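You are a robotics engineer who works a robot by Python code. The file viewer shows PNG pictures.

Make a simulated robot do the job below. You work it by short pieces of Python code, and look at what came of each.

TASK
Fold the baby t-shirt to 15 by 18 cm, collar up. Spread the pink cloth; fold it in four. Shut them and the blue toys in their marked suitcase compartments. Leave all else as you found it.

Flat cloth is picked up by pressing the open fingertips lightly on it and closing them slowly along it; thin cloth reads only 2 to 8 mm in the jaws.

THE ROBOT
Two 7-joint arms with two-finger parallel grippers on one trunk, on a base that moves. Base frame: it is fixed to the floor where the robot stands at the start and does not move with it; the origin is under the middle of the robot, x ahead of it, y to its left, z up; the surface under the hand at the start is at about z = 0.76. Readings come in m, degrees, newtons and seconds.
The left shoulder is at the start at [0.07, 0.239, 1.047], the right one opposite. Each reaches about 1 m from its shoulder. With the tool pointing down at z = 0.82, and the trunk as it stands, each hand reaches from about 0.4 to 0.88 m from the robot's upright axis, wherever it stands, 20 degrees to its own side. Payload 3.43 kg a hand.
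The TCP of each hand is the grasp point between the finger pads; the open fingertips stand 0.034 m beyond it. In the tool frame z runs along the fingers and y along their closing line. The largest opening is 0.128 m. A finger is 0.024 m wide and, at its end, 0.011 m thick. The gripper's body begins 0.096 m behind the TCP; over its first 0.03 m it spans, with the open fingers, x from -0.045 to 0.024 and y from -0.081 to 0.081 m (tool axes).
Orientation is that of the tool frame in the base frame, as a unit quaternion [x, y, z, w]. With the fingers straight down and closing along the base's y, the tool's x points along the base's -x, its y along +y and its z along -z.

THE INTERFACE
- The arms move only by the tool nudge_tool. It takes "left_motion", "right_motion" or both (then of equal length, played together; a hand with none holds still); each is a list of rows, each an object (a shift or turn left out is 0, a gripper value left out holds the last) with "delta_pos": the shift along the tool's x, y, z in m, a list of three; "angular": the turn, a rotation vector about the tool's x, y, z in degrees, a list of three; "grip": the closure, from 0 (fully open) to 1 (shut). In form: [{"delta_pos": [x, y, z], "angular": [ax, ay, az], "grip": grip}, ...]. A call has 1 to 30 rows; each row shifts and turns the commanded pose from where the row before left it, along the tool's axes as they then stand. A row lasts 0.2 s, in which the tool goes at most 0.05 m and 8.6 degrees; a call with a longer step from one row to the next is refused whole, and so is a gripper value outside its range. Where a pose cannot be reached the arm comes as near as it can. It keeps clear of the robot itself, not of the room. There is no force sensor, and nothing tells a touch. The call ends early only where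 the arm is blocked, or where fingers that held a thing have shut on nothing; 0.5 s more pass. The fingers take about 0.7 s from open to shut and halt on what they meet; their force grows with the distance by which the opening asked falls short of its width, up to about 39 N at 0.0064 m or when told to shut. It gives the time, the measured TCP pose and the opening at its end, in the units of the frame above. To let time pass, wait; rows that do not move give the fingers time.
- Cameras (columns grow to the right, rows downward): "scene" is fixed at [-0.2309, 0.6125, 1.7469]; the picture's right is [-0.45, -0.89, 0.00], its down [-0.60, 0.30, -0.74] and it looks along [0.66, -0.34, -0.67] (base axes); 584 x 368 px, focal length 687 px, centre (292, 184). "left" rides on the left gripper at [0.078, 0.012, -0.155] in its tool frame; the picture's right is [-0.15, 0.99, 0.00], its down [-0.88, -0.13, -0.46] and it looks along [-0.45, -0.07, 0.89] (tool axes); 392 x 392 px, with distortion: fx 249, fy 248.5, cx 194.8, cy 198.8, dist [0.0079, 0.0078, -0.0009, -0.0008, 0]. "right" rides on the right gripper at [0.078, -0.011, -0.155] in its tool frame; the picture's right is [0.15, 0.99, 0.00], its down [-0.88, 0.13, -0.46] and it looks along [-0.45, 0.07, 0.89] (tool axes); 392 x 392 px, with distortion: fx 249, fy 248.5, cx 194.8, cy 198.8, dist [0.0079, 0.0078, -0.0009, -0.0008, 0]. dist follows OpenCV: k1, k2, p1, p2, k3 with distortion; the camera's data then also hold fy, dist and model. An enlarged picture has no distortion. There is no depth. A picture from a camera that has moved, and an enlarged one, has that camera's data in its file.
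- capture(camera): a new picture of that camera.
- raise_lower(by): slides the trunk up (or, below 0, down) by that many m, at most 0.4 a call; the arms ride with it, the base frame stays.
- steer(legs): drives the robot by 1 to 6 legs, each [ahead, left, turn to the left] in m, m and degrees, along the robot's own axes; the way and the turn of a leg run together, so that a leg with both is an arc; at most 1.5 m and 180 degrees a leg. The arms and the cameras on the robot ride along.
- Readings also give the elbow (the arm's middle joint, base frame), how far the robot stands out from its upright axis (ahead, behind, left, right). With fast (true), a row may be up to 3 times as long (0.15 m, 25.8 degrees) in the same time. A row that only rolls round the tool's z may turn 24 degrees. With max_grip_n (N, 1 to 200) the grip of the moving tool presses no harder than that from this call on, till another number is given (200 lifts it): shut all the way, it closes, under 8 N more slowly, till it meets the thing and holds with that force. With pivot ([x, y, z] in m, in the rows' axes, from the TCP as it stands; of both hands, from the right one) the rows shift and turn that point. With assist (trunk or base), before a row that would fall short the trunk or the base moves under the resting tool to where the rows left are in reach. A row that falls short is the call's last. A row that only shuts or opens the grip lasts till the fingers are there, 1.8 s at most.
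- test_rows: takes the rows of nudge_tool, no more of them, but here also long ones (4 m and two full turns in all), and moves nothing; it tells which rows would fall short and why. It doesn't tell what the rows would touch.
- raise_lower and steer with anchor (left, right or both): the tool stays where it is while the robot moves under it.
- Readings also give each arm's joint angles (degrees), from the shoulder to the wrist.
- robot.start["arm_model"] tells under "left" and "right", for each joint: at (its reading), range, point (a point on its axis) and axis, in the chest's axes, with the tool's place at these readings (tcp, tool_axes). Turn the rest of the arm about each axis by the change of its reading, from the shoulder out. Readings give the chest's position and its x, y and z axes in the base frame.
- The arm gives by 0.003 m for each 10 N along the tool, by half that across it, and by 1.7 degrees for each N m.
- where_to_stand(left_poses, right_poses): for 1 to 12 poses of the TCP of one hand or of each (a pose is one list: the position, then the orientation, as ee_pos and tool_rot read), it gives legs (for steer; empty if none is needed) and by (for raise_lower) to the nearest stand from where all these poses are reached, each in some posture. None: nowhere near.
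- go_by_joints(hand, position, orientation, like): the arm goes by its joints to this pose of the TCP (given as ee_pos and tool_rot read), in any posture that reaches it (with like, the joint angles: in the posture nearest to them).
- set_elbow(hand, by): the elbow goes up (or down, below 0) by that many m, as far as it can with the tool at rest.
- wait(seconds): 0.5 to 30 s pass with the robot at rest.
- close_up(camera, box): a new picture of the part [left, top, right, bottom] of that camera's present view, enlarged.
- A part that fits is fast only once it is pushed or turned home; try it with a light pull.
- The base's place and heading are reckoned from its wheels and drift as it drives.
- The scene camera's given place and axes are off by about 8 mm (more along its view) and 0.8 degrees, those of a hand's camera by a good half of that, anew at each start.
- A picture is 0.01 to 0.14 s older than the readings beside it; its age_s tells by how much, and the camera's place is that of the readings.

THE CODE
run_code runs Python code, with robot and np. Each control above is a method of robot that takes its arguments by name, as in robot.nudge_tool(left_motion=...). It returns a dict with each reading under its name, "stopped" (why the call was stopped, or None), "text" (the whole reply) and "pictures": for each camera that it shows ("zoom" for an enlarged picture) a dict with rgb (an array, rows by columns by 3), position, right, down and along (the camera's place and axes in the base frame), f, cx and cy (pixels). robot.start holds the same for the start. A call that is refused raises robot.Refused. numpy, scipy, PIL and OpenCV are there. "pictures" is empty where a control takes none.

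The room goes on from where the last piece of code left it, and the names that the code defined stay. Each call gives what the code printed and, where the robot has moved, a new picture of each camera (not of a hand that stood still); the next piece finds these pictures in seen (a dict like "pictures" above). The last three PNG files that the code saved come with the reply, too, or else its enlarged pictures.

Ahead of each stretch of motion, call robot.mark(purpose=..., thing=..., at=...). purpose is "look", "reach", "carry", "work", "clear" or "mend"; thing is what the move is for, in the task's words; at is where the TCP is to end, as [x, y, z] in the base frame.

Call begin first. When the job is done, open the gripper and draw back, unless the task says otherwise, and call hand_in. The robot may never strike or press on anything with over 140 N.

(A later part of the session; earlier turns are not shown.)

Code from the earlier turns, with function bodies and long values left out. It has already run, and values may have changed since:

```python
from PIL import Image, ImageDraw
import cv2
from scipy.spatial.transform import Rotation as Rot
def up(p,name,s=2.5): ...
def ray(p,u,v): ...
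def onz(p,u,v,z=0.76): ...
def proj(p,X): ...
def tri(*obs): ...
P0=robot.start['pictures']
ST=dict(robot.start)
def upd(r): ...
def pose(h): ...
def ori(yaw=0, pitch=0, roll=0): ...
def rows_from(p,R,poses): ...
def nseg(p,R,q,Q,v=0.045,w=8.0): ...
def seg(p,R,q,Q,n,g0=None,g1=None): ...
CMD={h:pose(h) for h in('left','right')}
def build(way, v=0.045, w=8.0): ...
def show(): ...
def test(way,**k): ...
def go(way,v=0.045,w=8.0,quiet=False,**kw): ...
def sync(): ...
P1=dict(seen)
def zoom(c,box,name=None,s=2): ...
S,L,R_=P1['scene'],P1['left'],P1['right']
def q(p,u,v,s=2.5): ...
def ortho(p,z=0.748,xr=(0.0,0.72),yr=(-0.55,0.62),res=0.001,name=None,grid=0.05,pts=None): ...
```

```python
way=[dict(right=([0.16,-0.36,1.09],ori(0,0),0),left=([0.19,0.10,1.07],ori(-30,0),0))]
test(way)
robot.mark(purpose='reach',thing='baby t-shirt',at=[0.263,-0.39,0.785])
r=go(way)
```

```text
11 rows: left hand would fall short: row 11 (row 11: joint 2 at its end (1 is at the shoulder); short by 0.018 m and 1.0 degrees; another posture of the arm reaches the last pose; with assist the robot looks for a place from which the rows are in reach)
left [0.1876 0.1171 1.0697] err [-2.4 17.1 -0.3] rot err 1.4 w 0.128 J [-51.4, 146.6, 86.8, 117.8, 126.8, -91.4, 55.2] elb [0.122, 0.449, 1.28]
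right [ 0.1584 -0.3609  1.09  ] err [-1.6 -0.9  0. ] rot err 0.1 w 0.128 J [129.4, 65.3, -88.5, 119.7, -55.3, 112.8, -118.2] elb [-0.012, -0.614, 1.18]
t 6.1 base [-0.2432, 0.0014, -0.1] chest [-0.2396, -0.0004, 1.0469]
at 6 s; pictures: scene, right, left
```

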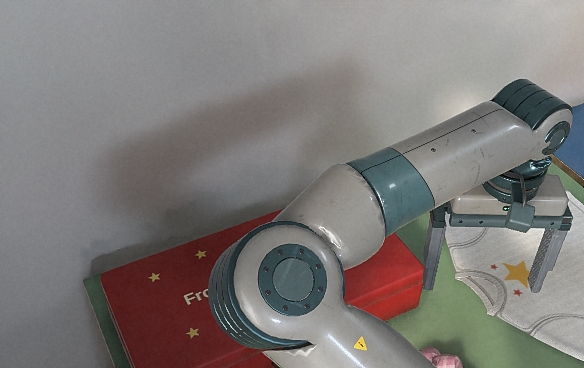

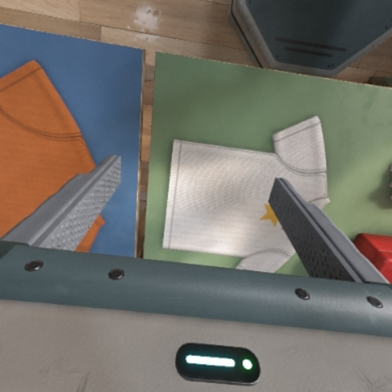

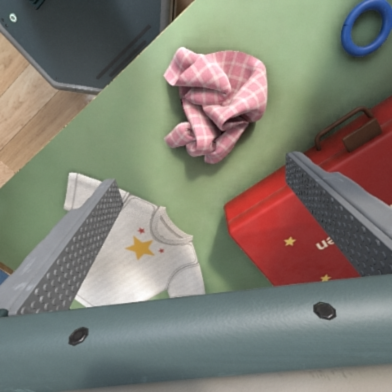

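```python
P2=dict(seen)
up(P2['left'],'l.png',2.5);up(P2['right'],'r.png',2.5)
ortho(P2['right'],name='b.png',xr=(-0.1,0.65),yr=(-0.9,0.2))
AM=robot.start['arm_model']
from scipy.optimize import least_squares
def fk(h,q):
    m=AM[h]; R=np.eye(3); t=np.zeros(3); pts=[]
    for i in range(7):
        a=np.array(m['axis'][i]);a=a/np.linalg.norm(a); p=np.array(m['point'][i])
        pts.append(R@p+t)
        Ri=Rot.from_rotvec(a*np.radians(q[i]-m['at'][i])).as_matrix()
        t=t+R@(p-Ri@p); R=R@Ri
    return R@np.array(m['tcp'])+t, R@np.array(m['tool_axes']).T, pts
def chest(base=None):
    if base is None: return np.array(ST['chest position']),np.array(ST['chest axes']).T
    x,y,hd,z=base; return np.array([x+0.0035,y,z]),Rot.from_euler('z',hd,degrees=True).as_matrix()
for h in('left','right'):
    c,C=chest(); p,R,pts=fk(h,ST[h+'_joint angles']); print(c+C@p,ST[h+'_ee_pos'],c+C@pts[3])
def ik(h,p,R,q0,base=None,wreg=1e-4,elb=None):
    c,C=chest(base); pt=C.T@(np.array(p)-c); Rt=C.T@R.as_matrix(); rg=np.array(AM[h]['range'])
    q0=np.clip(np.array(q0,float),rg[:,0]+.01,rg[:,1]-.01)
    def f(q):
        a,B,pts=fk(h,q)
        e=[a-pt,0.3*Rot.from_matrix(B@Rt.T).as_rotvec(),wreg*np.radians(q-q0)]
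        if elb is not None: e.append([0.05*(pts[3][2]+c[2]-elb)])
        return np.concatenate(e)
    s=least_squares(f,q0,bounds=(rg[:,0],rg[:,1]),x_scale=50,max_nfev=100)
    a,B,pts=fk(h,s.x)
    return s.x,np.linalg.norm(f(s.x)[:6]),c+C@pts[3],np.min(np.minimum(s.x-rg[:,0],rg[:,1]-s.x))
```

```text
[0.1837 0.115  1.0715] [0.1876, 0.1171, 1.0697] [0.1214 0.4451 1.2814]
[ 0.1547 -0.3631  1.0908] [0.1584, -0.3609, 1.09] [-0.0122 -0.6178  1.1788]
at 6 s; pictures: l.png, r.png, b.png
```

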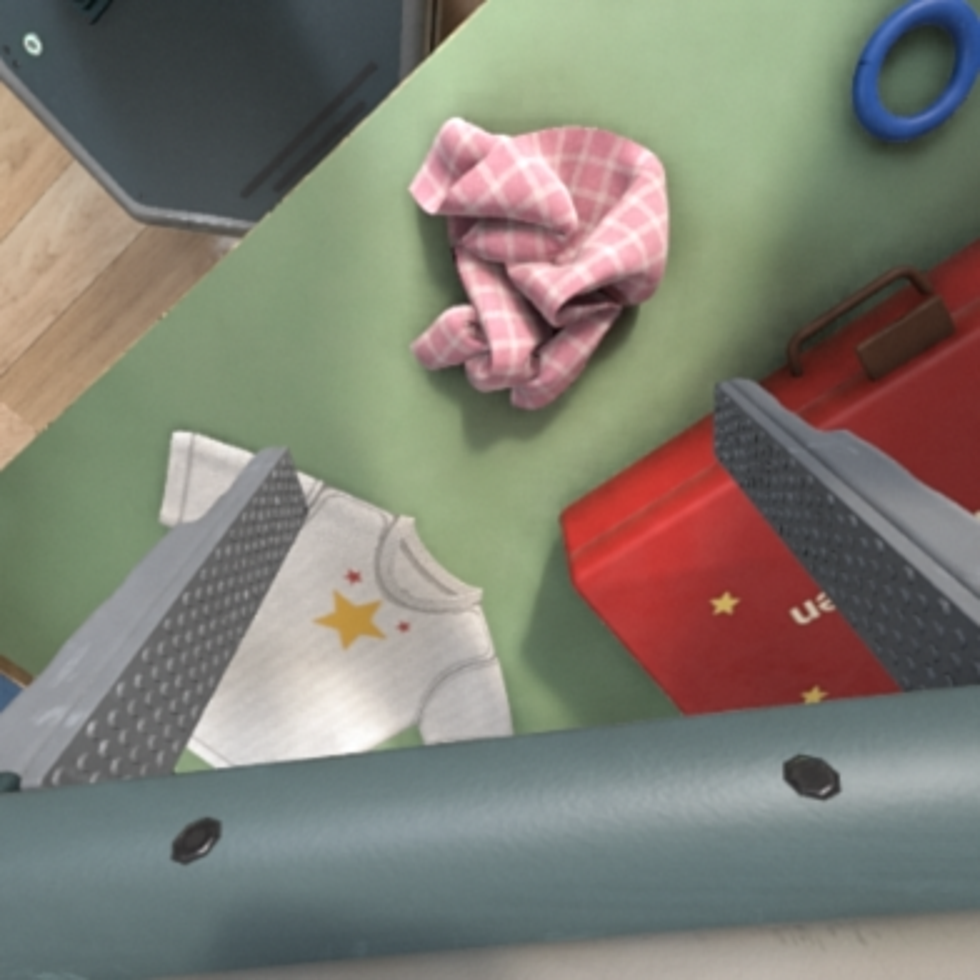

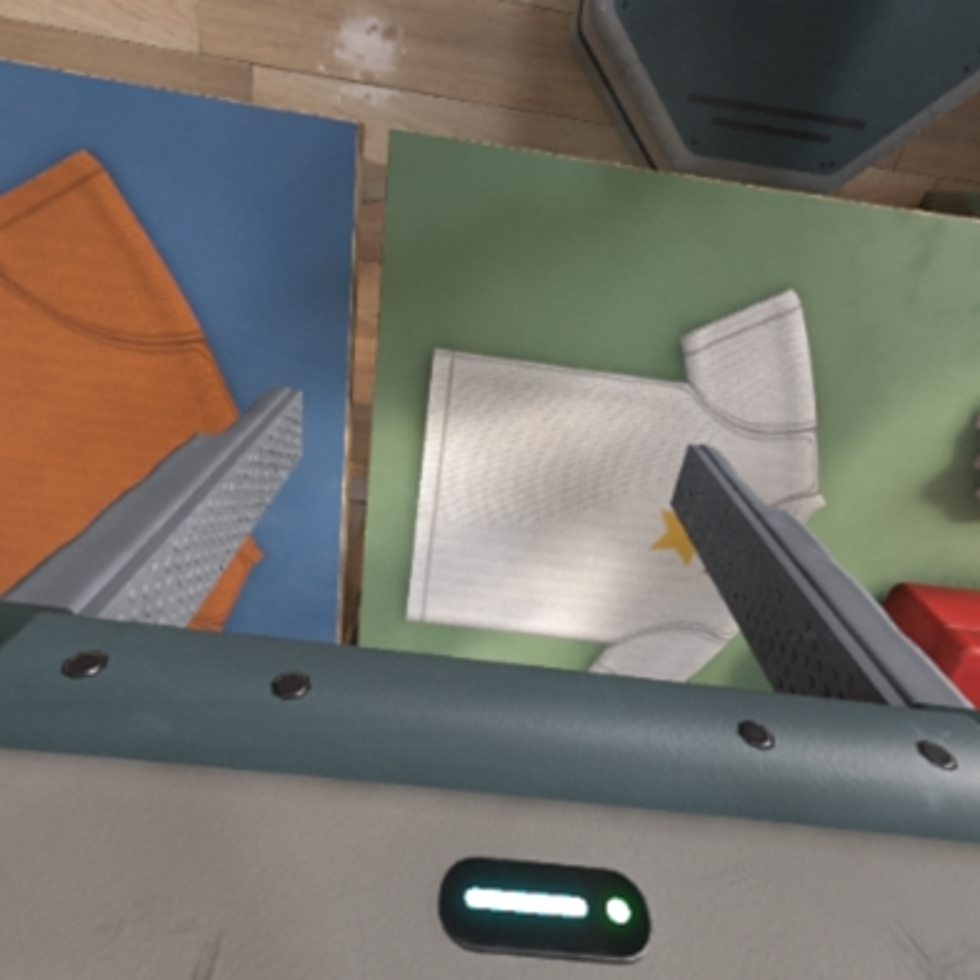

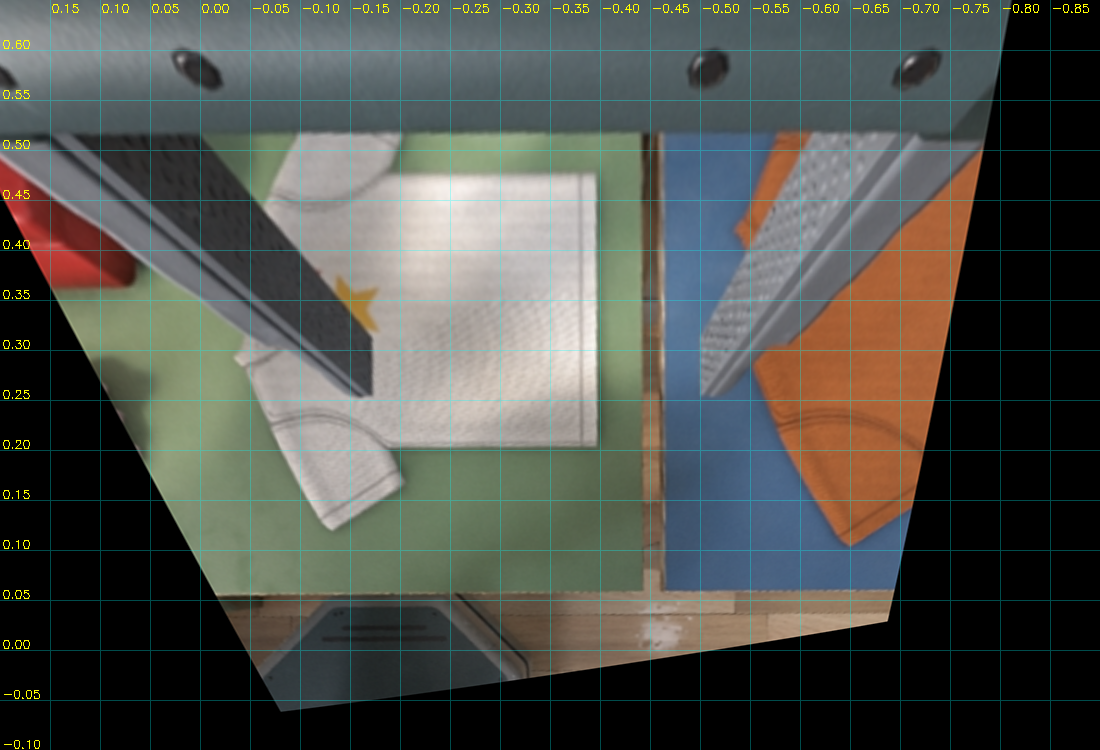

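```python
for h in('left','right'):
    p,R=pose(h)
    pts=[p+R.apply([sx*0.012,sy*yy,0.034]) for sy in(-1,1) for sx,yy in((1,.075),(1,.064),(-1,.064))]
    print(h,(proj(P2[h],pts)+.5)*2.5-.5)
zl1=zoom('left',[85,165,135,215],'a.png',1.5); zl2=zoom('left',[270,140,320,190],'b.png',1.5)
zr1=zoom('right',[90,145,140,195]); zr2=zoom('right',[255,165,305,215])
im=np.vstack([np.hstack([zl1['rgb'],zl2['rgb']]),np.hstack([zr1['rgb'],zr2['rgb']])]).copy()
for k,(h,z) in enumerate((('left',zl1),('left',zl2),('right',zr1),('right',zr2))):
    p,R=pose(h)
    pts=[p+R.apply([sx*0.012,sy*yy,0.034]) for sy in(-1,1) for sx,yy in((1,.075),(1,.064),(-1,.064))]
    for u,v in proj(z,pts):
        if 0<u<392 and 0<v<392: cv2.circle(im,(int(u+392*(k%2)),int(v+392*(k//2))),3,(255,0,0),-1); print(h,k,round(u+392*(k%2)),round(v+392*(k//2)))
Image.fromarray(im).save('a.png')
import os; os.remove('b.png')
print({k:(v if k!='rgb' else v.shape) for k,v in zl1.items()})
```

```text
left [[258.9705 442.5796]
 [291.6595 437.9826]
 [311.9257 502.4912]
 [723.9152 376.4087]
 [688.1956 381.5542]
 [688.2785 451.6192]]
right [[253.7796 381.7057]
 [289.838  386.798 ]
 [289.697  456.9775]
 [720.4152 446.9   ]
 [687.7985 442.3919]
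 [667.3891 506.7712]]
left 0 143 92
left 0 245 78
left 0 308 280
left 1 543 81
left 1 431 97
left 1 432 316
right 2 88 450
right 2 201 466
right 2 200 686
right 3 649 497
right 3 547 483
right 3 484 685
{'position': array([0.1251, 0.1621, 1.2259]), 'right': array([0.6025, 0.798 , 0.0032]), 'down': array([ 0.711 , -0.5387,  0.452 ]), 'along': array([ 0.3624, -0.2701, -0.8921]), 'f': 1950.0, 'cx': 858.4, 'cy': 264.7, 'age_s': 0.024, 'rgb': (392, 392, 3)}
at 6 s; pictures: a.png
```

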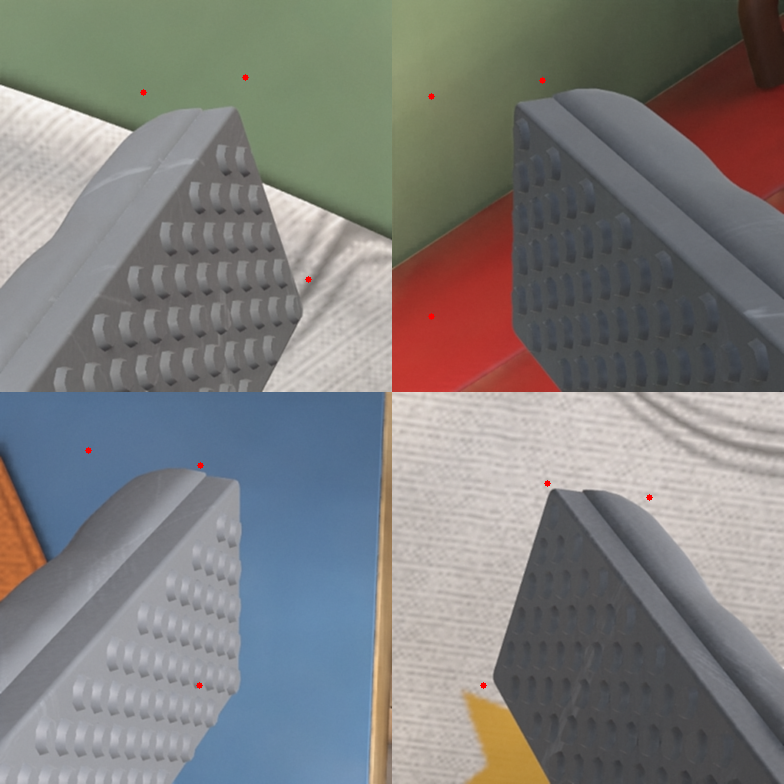

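```python
def refine(p,u,v,kind,rad=9):
    im=p['rgb'].astype(float); u0,v0=int(round(u)),int(round(v))
    a=im[max(0,v0-rad):v0+rad+1,max(0,u0-rad):u0+rad+1]
    if kind=='y': s=a[...,1]
    elif kind=='r': s=(a[...,0]-a[...,1])/a[...,0]*100
    elif kind=='o': s=(a[...,0]-a[...,2])/a[...,0]*100
    bg=np.percentile(s,25); w=np.clip(s-bg-0.25*(s.max()-bg),0,None)
    from scipy import ndimage as ndi
    lab,n=ndi.label(w>0); k=np.argmax([w[lab==i+1].sum() for i in range(n)])+1; w=w*(lab==k)
    yy,xx=np.mgrid[:a.shape[0],:a.shape[1]]
    return (xx*w).sum()/w.sum()+max(0,u0-rad),(yy*w).sum()/w.sum()+max(0,v0-rad)
def c25(u,v): return (u+.5)/2.5-.5,(v+.5)/2.5-.5
PP={0:P0,1:P1,2:P2}
obs=[] # (set,cam,name,u,v)
def add(k,c,n,u,v,kind=None,rad=8):
    u,v=c25(u,v)
    if kind: u,v=refine(PP[k][c],u,v,kind,rad)
    obs.append((k,c,n,u,v))
for n,u,v in(('A',810,530),('B',909,632),('C',812,704),('D',642,601),('E',656,784),('F',482,832),('G',386,693),('H',501,635)): add(0,'scene',n,u,v,'y',6)
for n,u,v in(('A',630,337),('B',665,96),('C',863,64),('D',864,354)): add(0,'right',n,u,v,'y',11)
for n,u,v in(('C',40,407),('E',241,353),('F',453,351),('G',516,556),('H',385,589),('D',33,628)): add(0,'left',n,u,v,'y',9)
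for n,u,v in(('A',555,650),('B',570,511),('C',892,501),('D',736,661)): add(1,'right',n,u,v,'y',7)
for n,u,v in(('E',355,684),('F',514,684)): add(1,'left',n,u,v,'y',7)
add(2,'left','B',724,603,'y',7)
for n,u,v in(('r1',1235,667),('r2',1295,732)): add(1,'scene',n,u,v,'r',5)
for n,u,v in(('r1',239,325),('r2',238,226)): add(1,'right',n,u,v,'r',5)
for n,u,v in(('r1',403,627),('r2',353,577)): add(2,'left',n,u,v,'r',4)
add(1,'scene','hemF',1419,476);add(2,'right','hemF',407,618)
add(1,'scene','slF',1102,514);add(0,'right','slF',216,240)
add(1,'scene','slF2',1211,514);add(0,'right','slF2',95,147)
add(2,'left','slN',174,431);add(2,'right','slN',795,289)
add(2,'left','slN2',159,524);add(2,'right','slN2',681,337)
add(1,'scene','colN',1218,783);add(1,'right','colN',354,225);add(2,'left','colN',413,517);add(2,'right','colN',826,503)
add(1,'scene','colF',1139,692);add(1,'right','colF',349,358);add(2,'left','colF',481,589)
add(1,'scene','tip',1349,687);add(1,'right','tip',146,231);add(2,'right','tip',651,547);add(2,'left','tip',314,622)
names=sorted({o[2] for o in obs})
def cor(p,x):
    Rc=np.array([p['right'],p['down'],p['along']]).T
    R2=Rc@Rot.from_rotvec(x[3:6],degrees=True).as_matrix()
    d=dict(p); d['position']=np.array(p['position'])+Rc@x[:3]; d['right'],d['down'],d['along']=R2.T; return d
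X0={n:tri(*[(PP[k][c],u,v) for k,c,m,u,v in obs if m==n])[0] for n in names}
FT=[('left',zl1,-1,1,235,108),('left',zl1,-1,-1,303,314),('left',zl2,1,1,516-392,103),('left',zl2,1,-1,513-392,328),('right',zr1,-1,1,239,480-392),('right',zr1,-1,-1,240,688-392),('right',zr2,1,1,553-392,489-392),('right',zr2,1,-1,493-392,680-392)]
FTP={h:pose(h) for h in('left','right')}
ci={'scene':0,'left':6,'right':12}
def res(x):
    e=[]; X=x[25:].reshape(-1,3)
    for k,c,n,u,v in obs:
        p=cor(PP[k][c],x[ci[c]:ci[c]+6]); P=X[names.index(n)].copy()
        if k==0 and c!='scene': P=P+np.array([x[18],x[19],0])+x[20]*np.array([-P[1],P[0],0])
        e+=list((proj(p,P)[0]-[u,v])/(0.4 if len(n)==1 or n[0]=='r' else 0.8))
    for h,z,sy,sx,u,v in FT:
        p,R=FTP[h]; P=p+R.apply([sx*x[21],sy*0.064,x[24]])
        e+=list((proj(cor(z,x[ci[h]:ci[h]+6]),P)[0]-[u,v])/4)
    for i,n in enumerate(names): e.append((X[i,2]-(x[22] if len(n)==1 else x[23]))/0.001)
    for c,s in(('scene',1),('left',.6),('right',.6)):
        e+=list(x[ci[c]:ci[c]+6]/(s*np.array([.006,.006,.015,.6,.6,.6])))
    e+=[x[18]/.003,x[19]/.003,x[20]/.003,(x[21]-.0115)/.001,(x[24]-.0335)/.001]
    return np.array(e)
x0=np.concatenate([np.zeros(21),[.0115,.848,.748,.0335],np.concatenate([X0[n] for n in names])])
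sol=least_squares(res,x0,x_scale='jac',loss='soft_l1'); x=sol.x
cov=np.linalg.inv(sol.jac.T@sol.jac); sd=np.sqrt(np.diag(cov))
print(x[:18].reshape(3,6),x[18:25],sd[18:25],np.std(res(x)))
for n,P in zip(names,x[25:].reshape(-1,3)): print(n,P)
CAL={c:x[ci[c]:ci[c]+6] for c in ci}
e=res(x); print([(o[:3],np.round(e[2*i:2*i+2],1)) for i,o in enumerate(obs) if np.abs(e[2*i:2*i+2]).max()>2])
```

```text
[[ 0.0016 -0.0005  0.0111  0.1904  0.1348  0.0583]
 [-0.0029 -0.0043  0.0135 -0.4082 -0.1504  0.3695]
 [-0.002   0.0008 -0.0057  0.1484 -0.1007  0.1723]] [ 0.0022 -0.001  -0.0009  0.0116  0.8583  0.7614  0.0334] [0.0009 0.0011 0.002  0.0002 0.0015 0.0019 0.001 ] 21.070619652937747
A [0.5579 0.1417 0.8579]
B [0.4382 0.1291 0.8581]
C [0.4124 0.2216 0.8583]
D [0.5484 0.2812 0.8592]
E [0.3991 0.3411 0.8581]
F [0.4152 0.4531 0.8583]
G [0.5497 0.4699 0.8583]
H [0.5626 0.382  0.8583]
colF [ 0.3809 -0.0424  0.7615]
colN [ 0.2878 -0.042   0.7613]
hemF [ 0.4654 -0.3987  0.7616]
r1 [ 0.369  -0.1231  0.7613]
r2 [ 0.3007 -0.1214  0.7612]
slF [ 0.552  -0.1353  0.7612]
slF2 [ 0.5075 -0.2106  0.7616]
slN [ 0.1174 -0.136   0.7617]
slN2 [ 0.1638 -0.2106  0.7617]
tip [ 0.3149 -0.1854  0.7612]
[((0, 'left', 'D'), array([194.5, -35.2])), ((1, 'right', 'C'), array([-178.9,   -5.6])), ((2, 'right', 'tip'), array([  4.3, -18.2]))]
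at 6 s; pictures: none, as the robot has not moved
```

```python
obs=[o for o in obs if o[:3] not in((0,'left','D'),(2,'right','tip'))]
obs=[(1,'right','E',o[3],o[4]) if o[:3]==(1,'right','C') else o for o in obs]
sol=least_squares(res,x,x_scale='jac',loss='soft_l1'); x=sol.x
sd=np.sqrt(np.diag(np.linalg.inv(sol.jac.T@sol.jac)))
print(x[:18].reshape(3,6),x[18:25],sd[18:25],np.std(res(x)))
e=res(x); print([(o[:3],np.round(e[2*i:2*i+2],1)) for i,o in enumerate(obs) if np.abs(e[2*i:2*i+2]).max()>2])
CAL={c:x[ci[c]:ci[c]+6].copy() for c in ci}
def C(P,c): return cor(P[c],CAL[c])
def zoom(c,box,name=None,s=2):
    p=cor(robot.close_up(camera=c,box=box)['pictures']['zoom'],CAL[c])
    if name: up(p,name,s)
    return p
ZT=0.760
ortho(C(P2,'right'),z=0.762,name='a.png',xr=(0.05,0.6),yr=(-0.48,0.05),res=0.0006)
ortho(C(P1,'scene'),z=0.762,name='b.png',xr=(0.05,0.72),yr=(-0.48,0.1),res=0.0007)
ortho(C(P2,'left'),z=0.775,name='c.png',xr=(0.0,0.45),yr=(-0.05,0.45),res=0.0005)
```

```text
[[ 0.0011 -0.0013  0.0115  0.1612  0.1803  0.0515]
 [-0.0026 -0.0046  0.0135 -0.4858 -0.2373  0.3814]
 [-0.0016  0.0007 -0.0058  0.1317 -0.207   0.1627]] [ 0.002  -0.0007 -0.0006  0.0116  0.8578  0.7619  0.0334] [0.0009 0.0011 0.0019 0.0002 0.0014 0.0019 0.001 ] 0.38541402722253076
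[]
at 6 s; pictures: a.png, b.png, c.png
```

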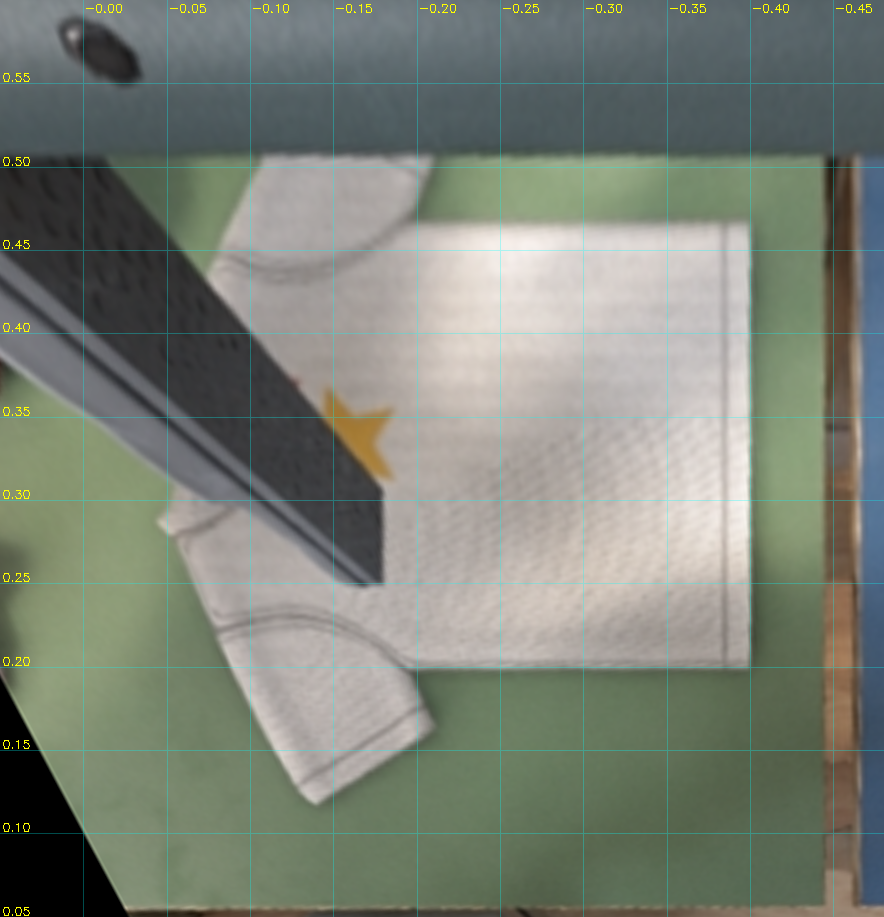

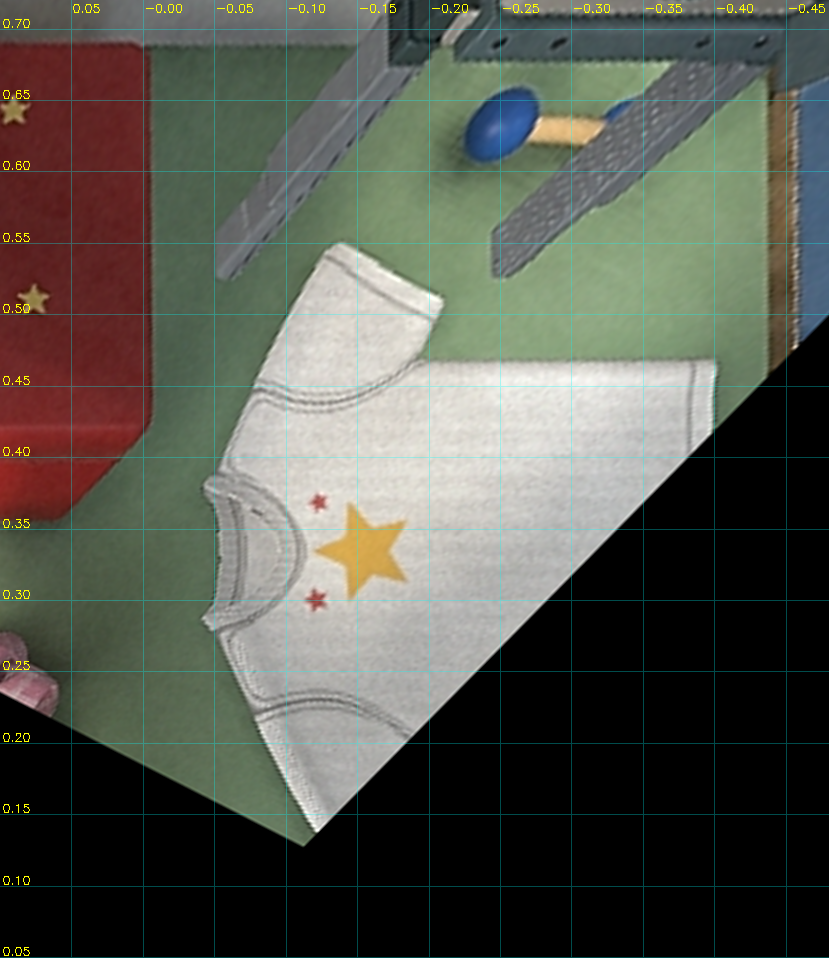

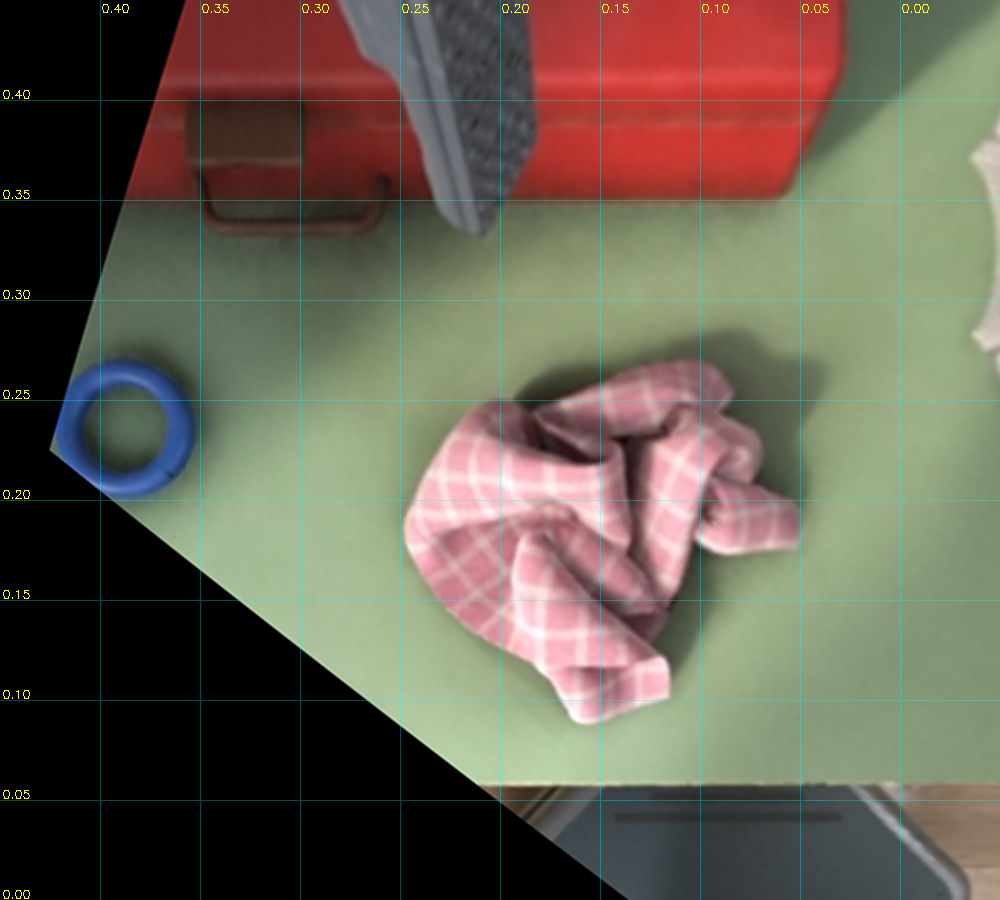

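```python
TIP=0.034
def tcp(tip,R): return np.array(tip,float)-R.apply([0,0,TIP])
def T(x,y,z,yaw=0,pitch=0,roll=0,g=None,R=None):
    R=ori(yaw,pitch,roll) if R is None else R
    return (tcp([x,y,z],R),R,g)
def tilt(ax,deg,R): return Rot.from_euler(ax,deg,degrees=True)*R
rng=np.random.default_rng(0)
def sols(h,t,base,n=25):
    rg=np.array(AM[h]['range']); out=[]
    for i in range(n):
        q0=rng.uniform(rg[:,0]*.8,rg[:,1]*.8)
        q,e,el,m=ik(h,t[0],t[1],q0,base)
        if e<1e-3: out.append((m,q,el))
    out.sort(key=lambda a:-a[0]); return out
base=(-0.14,-0.08,-10,1.15)
for h,t in (('left',T(0.258,-0.09,0.76,-90)),('left',T(0.22,-0.09,1.07,-90)),('left',T(0.54,-0.09,0.77,R=tilt('y',25,ori(-90)))),('right',T(0.258,-0.385,0.76,90)),('right',T(0.22,-0.385,1.07,90)),('right',T(0.54,-0.385,0.77,R=tilt('y',25,ori(90))))):
    print(h,t[0])
    for m,q,el in sols(h,t,base,16)[:5]: print('   ',round(m),np.round(q),el)
```

```text
left [ 0.258 -0.09   0.794]
    14 [  97.   18. -121.  130. -104.   64. -146.] [0.3973 0.1769 1.1841]
    14 [  75.   25.  -96.  130. -109.   90. -154.] [0.3775 0.2262 1.0425]
    8 [  58.   24.  -77.  130.   66. -107.   19.] [0.3371 0.2274 0.9441]
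    0 [  50.   22.  -69.  130.   63. -115.   15.] [0.3115 0.2181 0.9011]
    0 [  50.   22.  -69.  130.   63. -115.   15.] [0.3115 0.2181 0.9011]
left [ 0.22  -0.09   1.104]
    14 [105.  21. -70. 130. 118. -99.  34.] [0.3792 0.2    1.2697]
    7 [ 163.    8. -134.  130.  -25.   46.  161.] [0.1229 0.1545 1.5526]
    5 [  95.   17.  -59.  130.  117. -110.   40.] [0.3953 0.1678 1.209 ]
    1 [  92.   15.  -55.  130.  116. -114.   42.] [0.3981 0.1545 1.1887]
    0 [  92.   15.  -55.  130.  116. -115.   42.] [0.3984 0.1528 1.1864]
left [ 0.5544 -0.09    0.8008]
    27 [  89.    8. -120.   44.  -52.   88.  128.] [0.3971 0.0996 1.1259]
    25 [  89.    8. -122.   44.  -50.   87.  128.] [0.3971 0.098  1.1286]
    20 [  91.    7. -127.   44.  -44.   86.  126.] [0.3967 0.0915 1.138 ]
    19 [ 81.  10. -97.  44. 107. -96. -47.] [0.3937 0.1145 1.0836]
    16 [ 79.  11. -90.  44. 101. -99. -46.] [0.3914 0.1156 1.0702]
right [ 0.258 -0.385  0.794]
    14 [  86.   50. -108.  130.   75.  -76.  -18.] [ 0.1281 -0.6838  1.1206]
    13 [  73.   51.  -91.  130. -107.   86.  159.] [ 0.1087 -0.6868  1.062 ]
    12 [  51.   48.  -63.  130. -112.  103.  153.] [ 0.0806 -0.6657  0.9657]
    0 [-66. 147.  32. 130.  78. -44.  -9.] [ 0.1905 -0.606   1.277 ]
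    0 [  38.   42.  -46.  130.   63. -115.  -33.] [ 0.0649 -0.6311  0.9013]
right [ 0.22  -0.385  1.104]
    13 [ 138.   50. -114.  131.  -58.   83.  152.] [ 0.0394 -0.6701  1.363 ]
    13 [124.  52. -96. 131. 120. -93. -22.] [ 0.0676 -0.6854  1.3091]
    13 [ 133.   51. -108.  131.  121.  -86.  -26.] [ 0.0492 -0.6769  1.3439]
    8 [-25. 139.  43. 131. 129. -69. -38.] [ 0.0013 -0.621   1.4443]
    7 [104.  51. -71. 131. -63. 106. 165.] [ 0.1102 -0.6868  1.234 ]
right [ 0.5544 -0.385   0.8008]
at 6 s; pictures: none, as the robot has not moved
```

```python
L2,R2=C(P2,'left'),C(P2,'right'); L1=C(P1,'left')
print(tri(q_(L2,243,195) if 0 else (L2,*c25(243,195)),(R2,*c25(688,97))),tri((L2,*c25(376,66)),(R2,*c25(864,125)),(L1,*c25(185,87))))
zb_=tri((L2,*c25(376,66)),(R2,*c25(864,125)),(L1,*c25(185,87)))[0][2]
for p,pts in((R2,[(665,172),(835,190),(575,35),(583,0),(980,95)]),(L2,[(135,218),(0,70),(245,232),(425,60)])):
    for u,v in pts: print(onz(p,*c25(u,v),z=zb_-0.02)-[-0.2432,0.0014,0])
print('leg',onz(L1,*c25(390,100),z=0),onz(R2,*c25(925,200),z=0),onz(L1,*c25(760,60),z=0))
za=zoom('right',[340,50,392,102],'a.png',1.5)
```

```text
(array([-0.0588, -0.1215,  0.2541]), [0.0007, 0.0007]) (array([-0.0569,  0.1235,  0.257 ]), [0.002, 0.0033, 0.0015])
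[ 0.2733 -0.1249  0.237 ]
[0.262  0.1255 0.237 ]
[ 0.136  -0.2857  0.237 ]
[ 0.0991 -0.283   0.237 ]
[0.1274 0.2728 0.237 ]
[ 0.1099 -0.2716  0.237 ]
[-0.0998 -0.2663  0.237 ]
[ 0.216  -0.1617  0.237 ]
[0.2178 0.1749 0.237 ]
leg [-0.0323  0.3434  0.    ] [-0.0013  0.41    0.    ] [0.0064 0.9285 0.    ]
at 6 s; pictures: a.png
```

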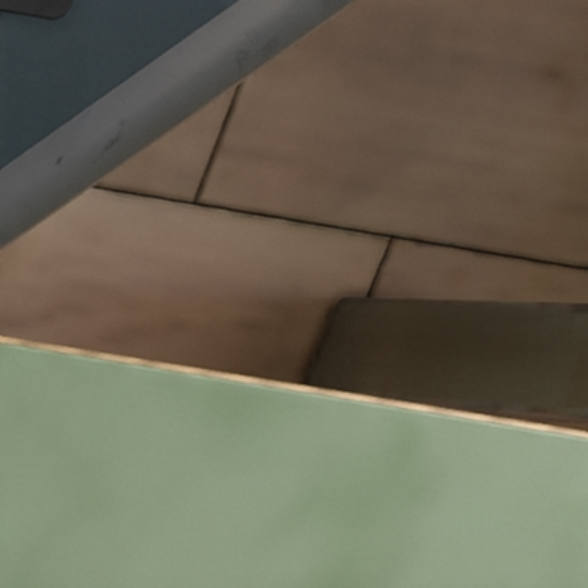

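```python
base=(-0.108,-0.074,0,1.15)
for h,t,q0 in (('left',T(0.258,-0.09,0.76,-90),[80,25,-100,125,75,-85,15]),('left',T(0.22,-0.09,1.07,-90),[120,20,-90,125,120,-90,30]),('left',T(0.54,-0.09,0.77,R=tilt('y',25,ori(-90))),[85,10,-100,50,110,-96,-40]),('right',T(0.258,-0.385,0.76,90),[86,50,-108,130,75,-76,-18]),('right',T(0.22,-0.385,1.07,90),[124,52,-96,131,120,-93,-22]),('right',T(0.54,-0.385,0.77,R=tilt('y',25,ori(90))),[85,25,-100,50,110,-96,-40]),
   ('left',T(0.41,-0.39,0.77,R=tilt('y',-15,ori(0))),[85,0,-100,50,90,-90,60]),('right',T(0.52,-0.07,0.77,R=tilt('y',15,ori(180))),[85,0,-100,50,90,-90,-90])):
    q,e,el,m=ik(h,t[0],t[1],q0,base); print(h,t[0],np.round(q),round(e,4),el,round(m))
robot.mark(purpose='reach',thing='baby t-shirt',at=[0.258,-0.385,0.794])
r=upd(robot.steer(legs=[[0.135,-0.075,0]])); print(r['stopped'])
r=upd(robot.raise_lower(by=0.10)); sync(); show()
```

```text
left [ 0.258 -0.09   0.794] [  78.   13. -100.  127.   73.  -87.   26.] 0.0 [0.3762 0.2258 1.0553] 17
left [ 0.22  -0.09   1.104] [118.  13. -82. 127. 121. -84.  24.] 0.0 [0.3326 0.2283 1.3587] 17
left [ 0.5544 -0.09    0.8008] [  82.   -5. -100.   35.  109.  -97.  -51.] 0.0 [0.3814 0.0974 1.0844] 18
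right [ 0.258 -0.385  0.794] [  84.   66. -110.  141.   69.  -77.  -12.] 0.0 [ 0.1594 -0.6959  1.1196] 3
right [ 0.22  -0.385  1.104] [130.  67. -95. 141. 125. -98. -14.] 0.0 [ 0.1123 -0.6986  1.2735] 3
right [ 0.5544 -0.385   0.8008] [  84.   29. -102.   56.  105.  -97.  -65.] 0.0 [ 0.3477 -0.4986  1.102 ] 18
left [ 0.4012 -0.39    0.8028] [ 72. -23. -90.  70.  57. -90.  93.] 0.0145 [ 0.326  -0.0337  1.0357] 0
right [ 0.5288 -0.07    0.8028] [  81.    7.  -94.   64.   97.  -90. -123.] 0.0 [ 0.3858 -0.3347  1.0819] 25
None
left [0.3249 0.0395 1.1697] err [0. 0. 0.] rot err 0.0 w 0.128 J [-51.4, 146.5, 86.8, 117.9, 126.6, -91.2, 55.3] elb [0.258, 0.372, 1.38]
right [ 0.2953 -0.4389  1.1898] err [0. 0. 0.] rot err 0.0 w 0.128 J [129.2, 65.4, -88.3, 119.7, -55.3, 112.9, -118.2] elb [0.124, -0.692, 1.28]
t 10.2 base [-0.1044, -0.0791, -0.1] chest [-0.1024, -0.0776, 1.1472]
at 10 s; pictures: scene, right, left
```

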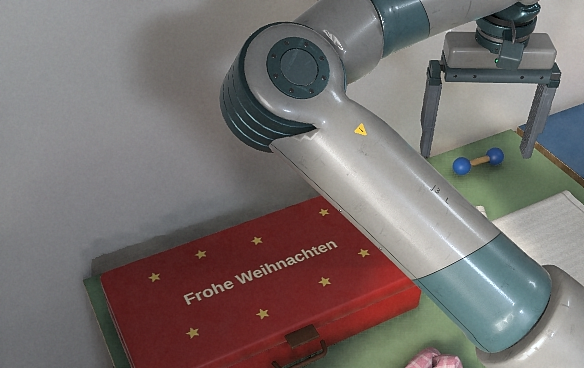

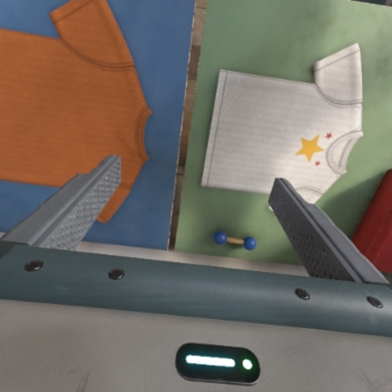

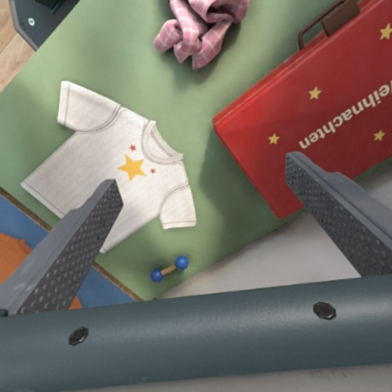

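```python
P3=dict(seen)
def gbj(h,t,like):
    try:
        r=upd(robot.go_by_joints(hand=h,position=[float(a) for a in t[0]],orientation=[float(a) for a in t[1].as_quat()],like=[float(a) for a in like]))
        print(h,r['stopped']); CMD[h]=(np.array(t[0]),t[1]) if not r['stopped'] else pose(h); return r
    except robot.Refused as e: print(h,'REFUSED',e)
tl=T(0.27,-0.09,0.98,-90); ql=ik('left',tl[0],tl[1],[105,15,-95,125,105,-85,25])
tr=T(0.28,-0.385,0.98,90); qr=ik('right',tr[0],tr[1],[115,60,-100,138,110,-90,-15])
print(ql,qr)
robot.mark(purpose='reach',thing='baby t-shirt',at=[0.258,-0.09,0.794])
gbj('left',tl,ql[0]); show()
```

```text
(array([107.6913,  14.1882, -89.1825, 127.0749, 106.7893, -83.6809,
        22.1276]), np.float64(3.5192888364739275e-09), array([0.3675, 0.2327, 1.2776]), np.float64(16.925092895915128)) (array([ 116.6908,   65.7155, -100.2998,  139.226 ,  107.6939,  -91.2365,
        -17.3428]), np.float64(4.958720258559505e-09), array([ 0.15  , -0.6968,  1.2329]), np.float64(4.774046125673834))
left REFUSED it found no way there; nothing moved
left [0.3249 0.0395 1.1697] err [0. 0. 0.] rot err 0.0 w 0.128 J [-51.4, 146.5, 86.8, 117.9, 126.6, -91.2, 55.3] elb [0.258, 0.372, 1.38]
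right [ 0.2953 -0.4389  1.1898] err [0. 0. 0.] rot err 0.0 w 0.128 J [129.2, 65.4, -88.3, 119.7, -55.3, 112.9, -118.2] elb [0.124, -0.692, 1.28]
t 10.2 base [-0.1044, -0.0791, -0.1] chest [-0.1024, -0.0776, 1.1472]
at 10 s; pictures: scene
```

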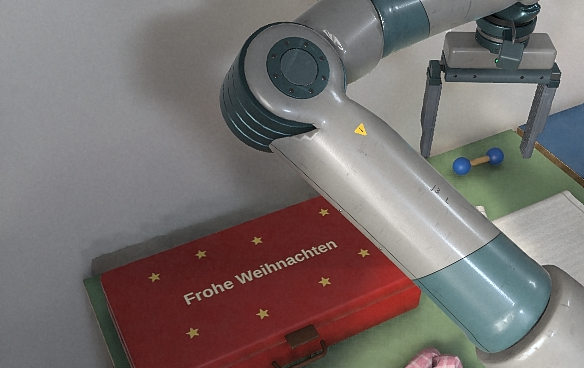

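```python
def jpath(h,qa,qb,n=21):
    c,Cc=chest(); Ps=np.array([c+Cc@fk(h,np.array(qa)+(np.array(qb)-np.array(qa))*t)[0] for t in np.linspace(0,1,n)])
    a,b=Ps[0],Ps[-1]; d=b-a; t=np.clip((Ps-a)@d/max(d@d,1e-9),0,1)
    return np.linalg.norm(Ps-(a+t[:,None]*d),axis=1).max(),Ps[:,2].min()-min(a[2],b[2]),Ps
C_=C
qL=np.array(ST['left_joint angles']); qR=np.array(ST['right_joint angles'])
d,s_,Ps=jpath('left',qL,ql[0]); print(d,s_); print(Ps[::2])
d,s_,Ps=jpath('right',qR,qr[0]); print(d,s_); print(Ps[::2])
print('wall',onz(C(P1,'left'),*c25(800,300),z=0),onz(C(P1,'left'),*c25(810,100),z=0),onz(C(P0,'left'),*c25(790,340),z=0))
```

```text
0.31459059431630626 0.0
[[ 0.3216  0.0373  1.1715]
 [ 0.3434  0.1589  1.1978]
 [ 0.332   0.2664  1.2002]
 [ 0.313   0.3343  1.1678]
 [ 0.31    0.3464  1.1143]
 [ 0.3276  0.3012  1.0667]
 [ 0.3494  0.2114  1.0444]
 [ 0.3528  0.1012  1.0458]
 [ 0.3287 -0.0007  1.0512]
 [ 0.2913 -0.0693  1.0408]
 [ 0.27   -0.09    1.014 ]]
0.325488449611959 0.0
[[ 0.2914 -0.4413  1.1906]
 [ 0.2632 -0.34    1.1945]
 [ 0.2379 -0.2565  1.2388]
 [ 0.2404 -0.2023  1.3048]
 [ 0.2813 -0.1795  1.3616]
 [ 0.3507 -0.1828  1.3794]
 [ 0.4215 -0.2044  1.3423]
 [ 0.4615 -0.2375  1.2569]
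 [ 0.4483 -0.2788  1.1502]
 [ 0.3806 -0.3279  1.059 ]
 [ 0.28   -0.385   1.014 ]]
wall [ 0.3872  1.02   -0.    ] [0.0727 1.0103 0.    ] [0.7044 1.0079 0.    ]
at 10 s; pictures: none, as the robot has not moved
```

```python
from scipy.optimize import minimize
def optmid(h,qa,qb):
    rg=np.array(AM[h]['range'])
    def cost(qm):
        d1,s1,Pa=jpath(h,qa,qm,11); d2,s2,Pb=jpath(h,qm,qb,11); Ps=np.vstack([Pa,Pb])
        ln=np.linalg.norm(np.diff(Ps,axis=0),axis=1).sum()
        jl=(np.abs(qm-qa).max()+np.abs(qb-qm).max())/400
        return ln+jl+20*max(0,d1-.13)+20*max(0,d2-.13)+20*max(0,-s1-.02)+20*max(0,-s2-.02)+20*max(0,1.0-Ps[:,2].min())
    s=minimize(cost,(qa+qb)/2,method='Powell',bounds=[(a+5,b-5) for a,b in rg],options=dict(maxfev=1500,xtol=.5,ftol=1e-3))
    return s.x
MID={}
for h,qa,qb in(('left',qL,ql[0]),('right',qR,qr[0])):
    qm=optmid(h,qa,qb); MID[h]=qm
    d1,s1,Pa=jpath(h,qa,qm,6); d2,s2,Pb=jpath(h,qm,qb,6); c,Cc=chest()
    print(h,np.round(qm),d1,d2,s1,s2); print(np.vstack([Pa,Pb])); p,R,pts=fk(h,qm); print('elbow',c+Cc@pts[3],'wrist',c+Cc@pts[5],'toolz',R[:,2])
```

```text
left [ 33.  70.   0. 133.  79. -40. -31.] 0.0904748174238724 0.09287526798588648 0.0 0.0
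[[ 0.3216  0.0373  1.1715]
 [ 0.3749  0.1432  1.2073]
 [ 0.3961  0.2442  1.2309]
 [ 0.4065  0.3043  1.2302]
 [ 0.425   0.2984  1.224 ]
 [ 0.4409  0.2217  1.2439]
 [ 0.4409  0.2217  1.2439]
 [ 0.446   0.122   1.1943]
 [ 0.4131  0.0042  1.1574]
 [ 0.3509 -0.0866  1.1146]
 [ 0.2924 -0.1197  1.0596]
 [ 0.27   -0.09    1.014 ]]
elbow [0.0709 0.5629 1.0446] wrist [0.2559 0.3681 1.25  ] toolz [ 0.7842 -0.6201 -0.023 ]
right [  78.   99.  -96.  131.    7.   30. -139.] 0.09820112030127193 0.1297000971310171 0.0 -0.014014712866480927
[[ 0.2914 -0.4413  1.1906]
 [ 0.2655 -0.3895  1.1317]
 [ 0.2481 -0.3462  1.1123]
 [ 0.2584 -0.3263  1.1099]
 [ 0.2933 -0.3394  1.0938]
 [ 0.3272 -0.386   1.0426]
 [ 0.3272 -0.386   1.0426]
 [ 0.4146 -0.3849  1.0688]
 [ 0.4559 -0.3774  1.056 ]
 [ 0.4411 -0.3613  1.0232]
 [ 0.3741 -0.3571  1.    ]
 [ 0.28   -0.385   1.014 ]]
elbow [-0.0695 -0.7475  1.1498] wrist [ 0.2182 -0.5947  1.0592] toolz [ 0.4616  0.8844 -0.0691]
at 10 s; pictures: none, as the robot has not moved
```

```python
def fkpose(h,q):
    c,Cc=chest(); p,R,_=fk(h,q); return (c+Cc@p+[0.003,0.002,-0.001],Rot.from_matrix(Cc@R),None)
qm=(qL+ql[0])/2
print(np.round(qm),jpath('left',qL,qm)[:2],jpath('left',qm,ql[0])[:2],fkpose('left',qm)[0],fkpose('left',qm)[1].as_matrix()[:,2])
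robot.mark(purpose='reach',thing='baby t-shirt',at=[0.258,-0.09,0.794])
if gbj('left',fkpose('left',qm),qm):
    print(ST['left_joint angles'])
    gbj('left',tl,ql[0])
show()
```

```text
[ 28.  80.  -1. 122. 117. -87.  39.] (np.float64(0.11489049926498592), np.float64(0.0)) (np.float64(0.05547325223321102), np.float64(0.0)) [0.3306 0.3032 1.0657] [ 0.1852 -0.5434 -0.8188]
left None
[30.0, 80.7, -2.8, 122.6, 116.7, -87.3, 39.0]
left None
left [ 0.2696 -0.0903  1.0138] err [-0.4 -0.3 -0.2] rot err 0.2 w 0.128 J [107.0, 13.9, -87.9, 127.4, 106.7, -84.7, 23.2] elb [0.369, 0.233, 1.272]
right [ 0.2951 -0.4391  1.1904] err [-0.2 -0.2  0.6] rot err 0.2 w 0.128 J [129.3, 65.2, -88.2, 119.6, -55.2, 112.9, -118.1] elb [0.125, -0.692, 1.28]
t 20.2 base [-0.1044, -0.0791, -0.1] chest [-0.1023, -0.0784, 1.1467]
at 20 s; pictures: scene, left
```

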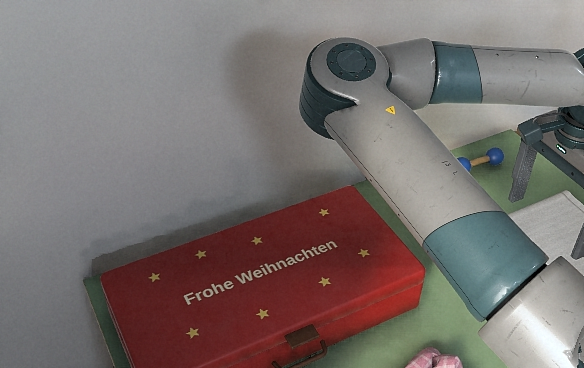

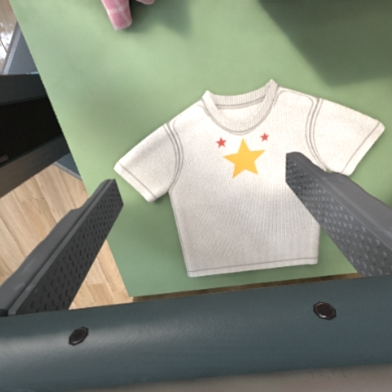

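```python
P4=dict(seen)
robot.mark(purpose='reach',thing='baby t-shirt',at=[0.258,-0.385,0.794])
if gbj('right',fkpose('right',MID['right']),MID['right']):
    print(ST['right_joint angles'])
    gbj('right',tr,qr[0])
show()
```

```text
right None
[77.8, 98.8, -95.7, 131.1, 7.0, 30.5, -138.5]
right None
left [ 0.2699 -0.09    1.0139] err [-0.1  0.  -0.1] rot err 0.2 w 0.128 J [107.3, 13.9, -88.4, 127.4, 106.8, -84.3, 23.0] elb [0.368, 0.234, 1.275]
right [ 0.2793 -0.3852  1.0138] err [-0.7 -0.2 -0.2] rot err 0.1 w 0.128 J [113.9, 66.4, -96.5, 139.9, 107.6, -92.8, -16.6] elb [0.149, -0.696, 1.226]
t 27.2 base [-0.1044, -0.0791, -0.1] chest [-0.1023, -0.0783, 1.1473]
at 27 s; pictures: scene, right
```

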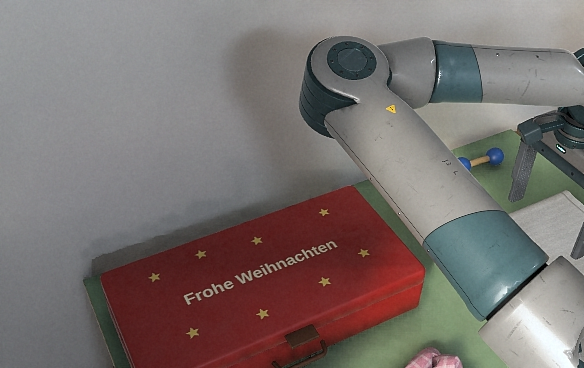

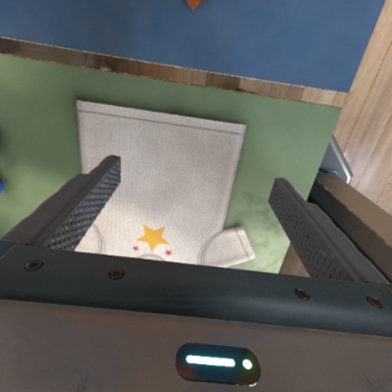

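```python
P4['right']=seen['right']
a=ortho(C(P4,'left'),z=0.762,name='a.png',xr=(0.08,0.6),yr=(-0.46,0.0),res=0.0006)
b=ortho(C(P4,'right'),z=0.762,name='b.png',xr=(0.08,0.6),yr=(-0.46,0.0),res=0.0006)
```

```text
at 27 s; pictures: a.png, b.png
```

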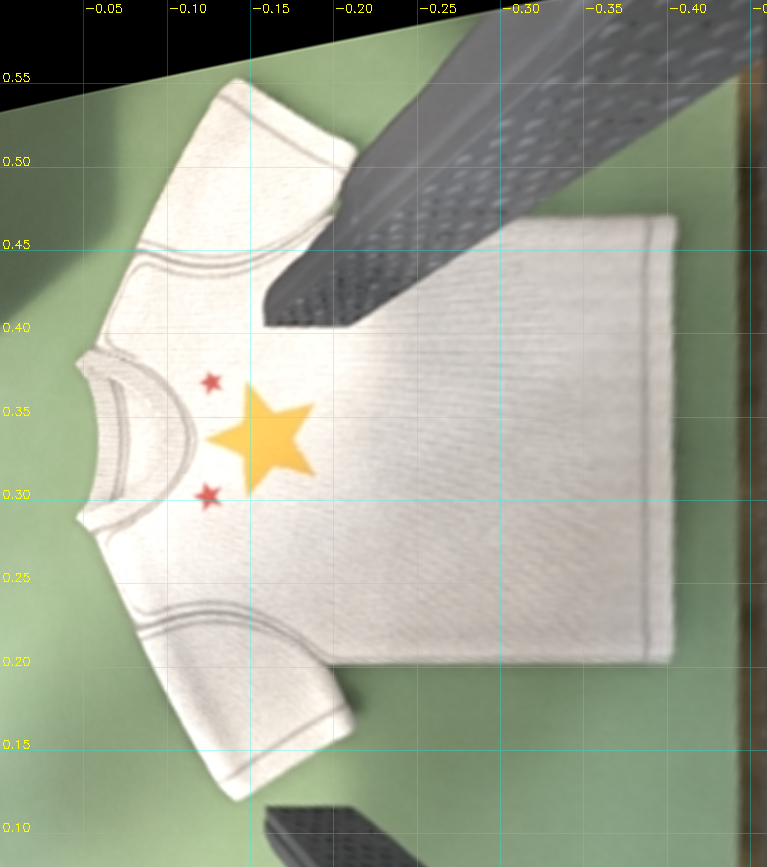

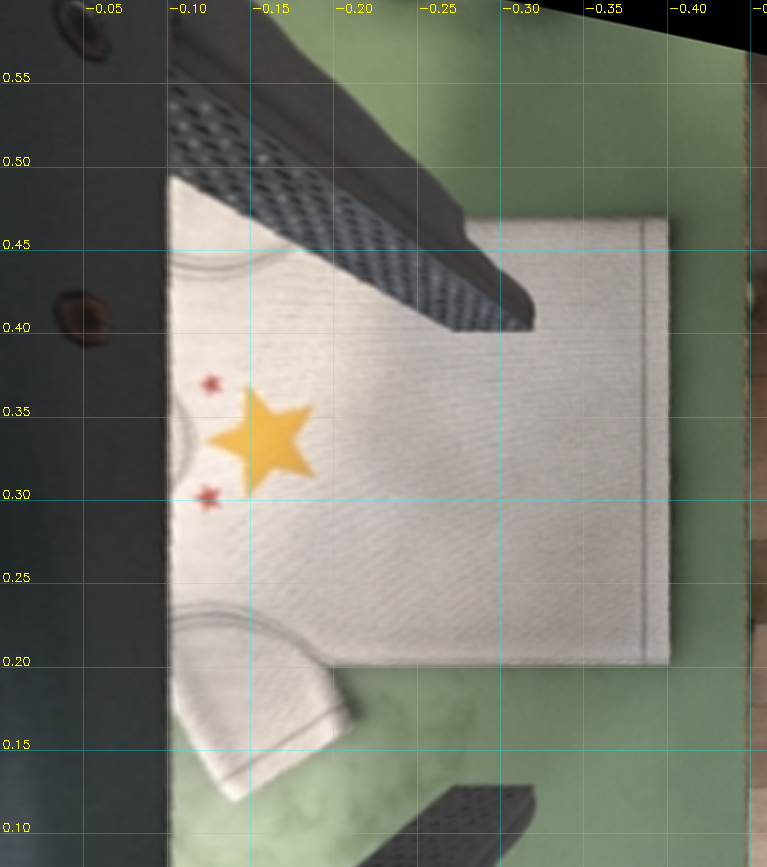

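```python
def G(w): return float(np.clip(1-w/0.128,0,1))
def tip(h):
    p,R=pose(h); return p+R.apply([0,0,TIP])
def gotest(way,**k):
    out=build(way); N=len(next(iter(out.values()))); step=int(np.ceil(N/30)); a={}
    for h in out:
        ps=out[h][step-1::step]
        if N%step: ps=ps[:29]+[out[h][-1]]
        a[h+'_motion']=rows_from(*CMD[h],ps)
    t=robot.test_rows(**a)['text']
    if 'every row is in reach' not in t: print('NOT RUN:',t); return None
    return go(way,**k)
way=[dict(left=T(0.26,-0.089,0.785,-90,g=G(0.05)),right=T(0.26,-0.388,0.785,90,g=G(0.05))),
     dict(left=T(0.26,-0.089,0.766,-90),right=T(0.26,-0.388,0.766,90),v=0.01),
     dict(left=T(0.26,-0.089,0.7595,-90),right=T(0.26,-0.388,0.7595,90),v=0.003)]
robot.mark(purpose='reach',thing='baby t-shirt',at=[0.26,-0.089,0.794])
r=gotest(way); print(tip('left'),tip('right'))
```

```text
left [ 0.2596 -0.0889  0.7962] err [-0.4  0.1  2.7] rot err 0.4 w 0.05 J [87.4, 10.8, -107.8, 128.5, 76.1, -77.6, 29.9] elb [0.39, 0.212, 1.114]
right [ 0.2597 -0.3877  0.7964] err [-0.3  0.3  2.9] rot err 0.1 w 0.0496 J [88.0, 66.7, -112.0, 142.4, 69.9, -76.5, -11.6] elb [0.16, -0.698, 1.124]
t 29.6 base [-0.1044, -0.0791, -0.1] chest [-0.1032, -0.0779, 1.1429]
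[ 0.2597 -0.0889  0.7622] [ 0.2597 -0.3877  0.7624]
at 30 s; pictures: scene, right, left
```

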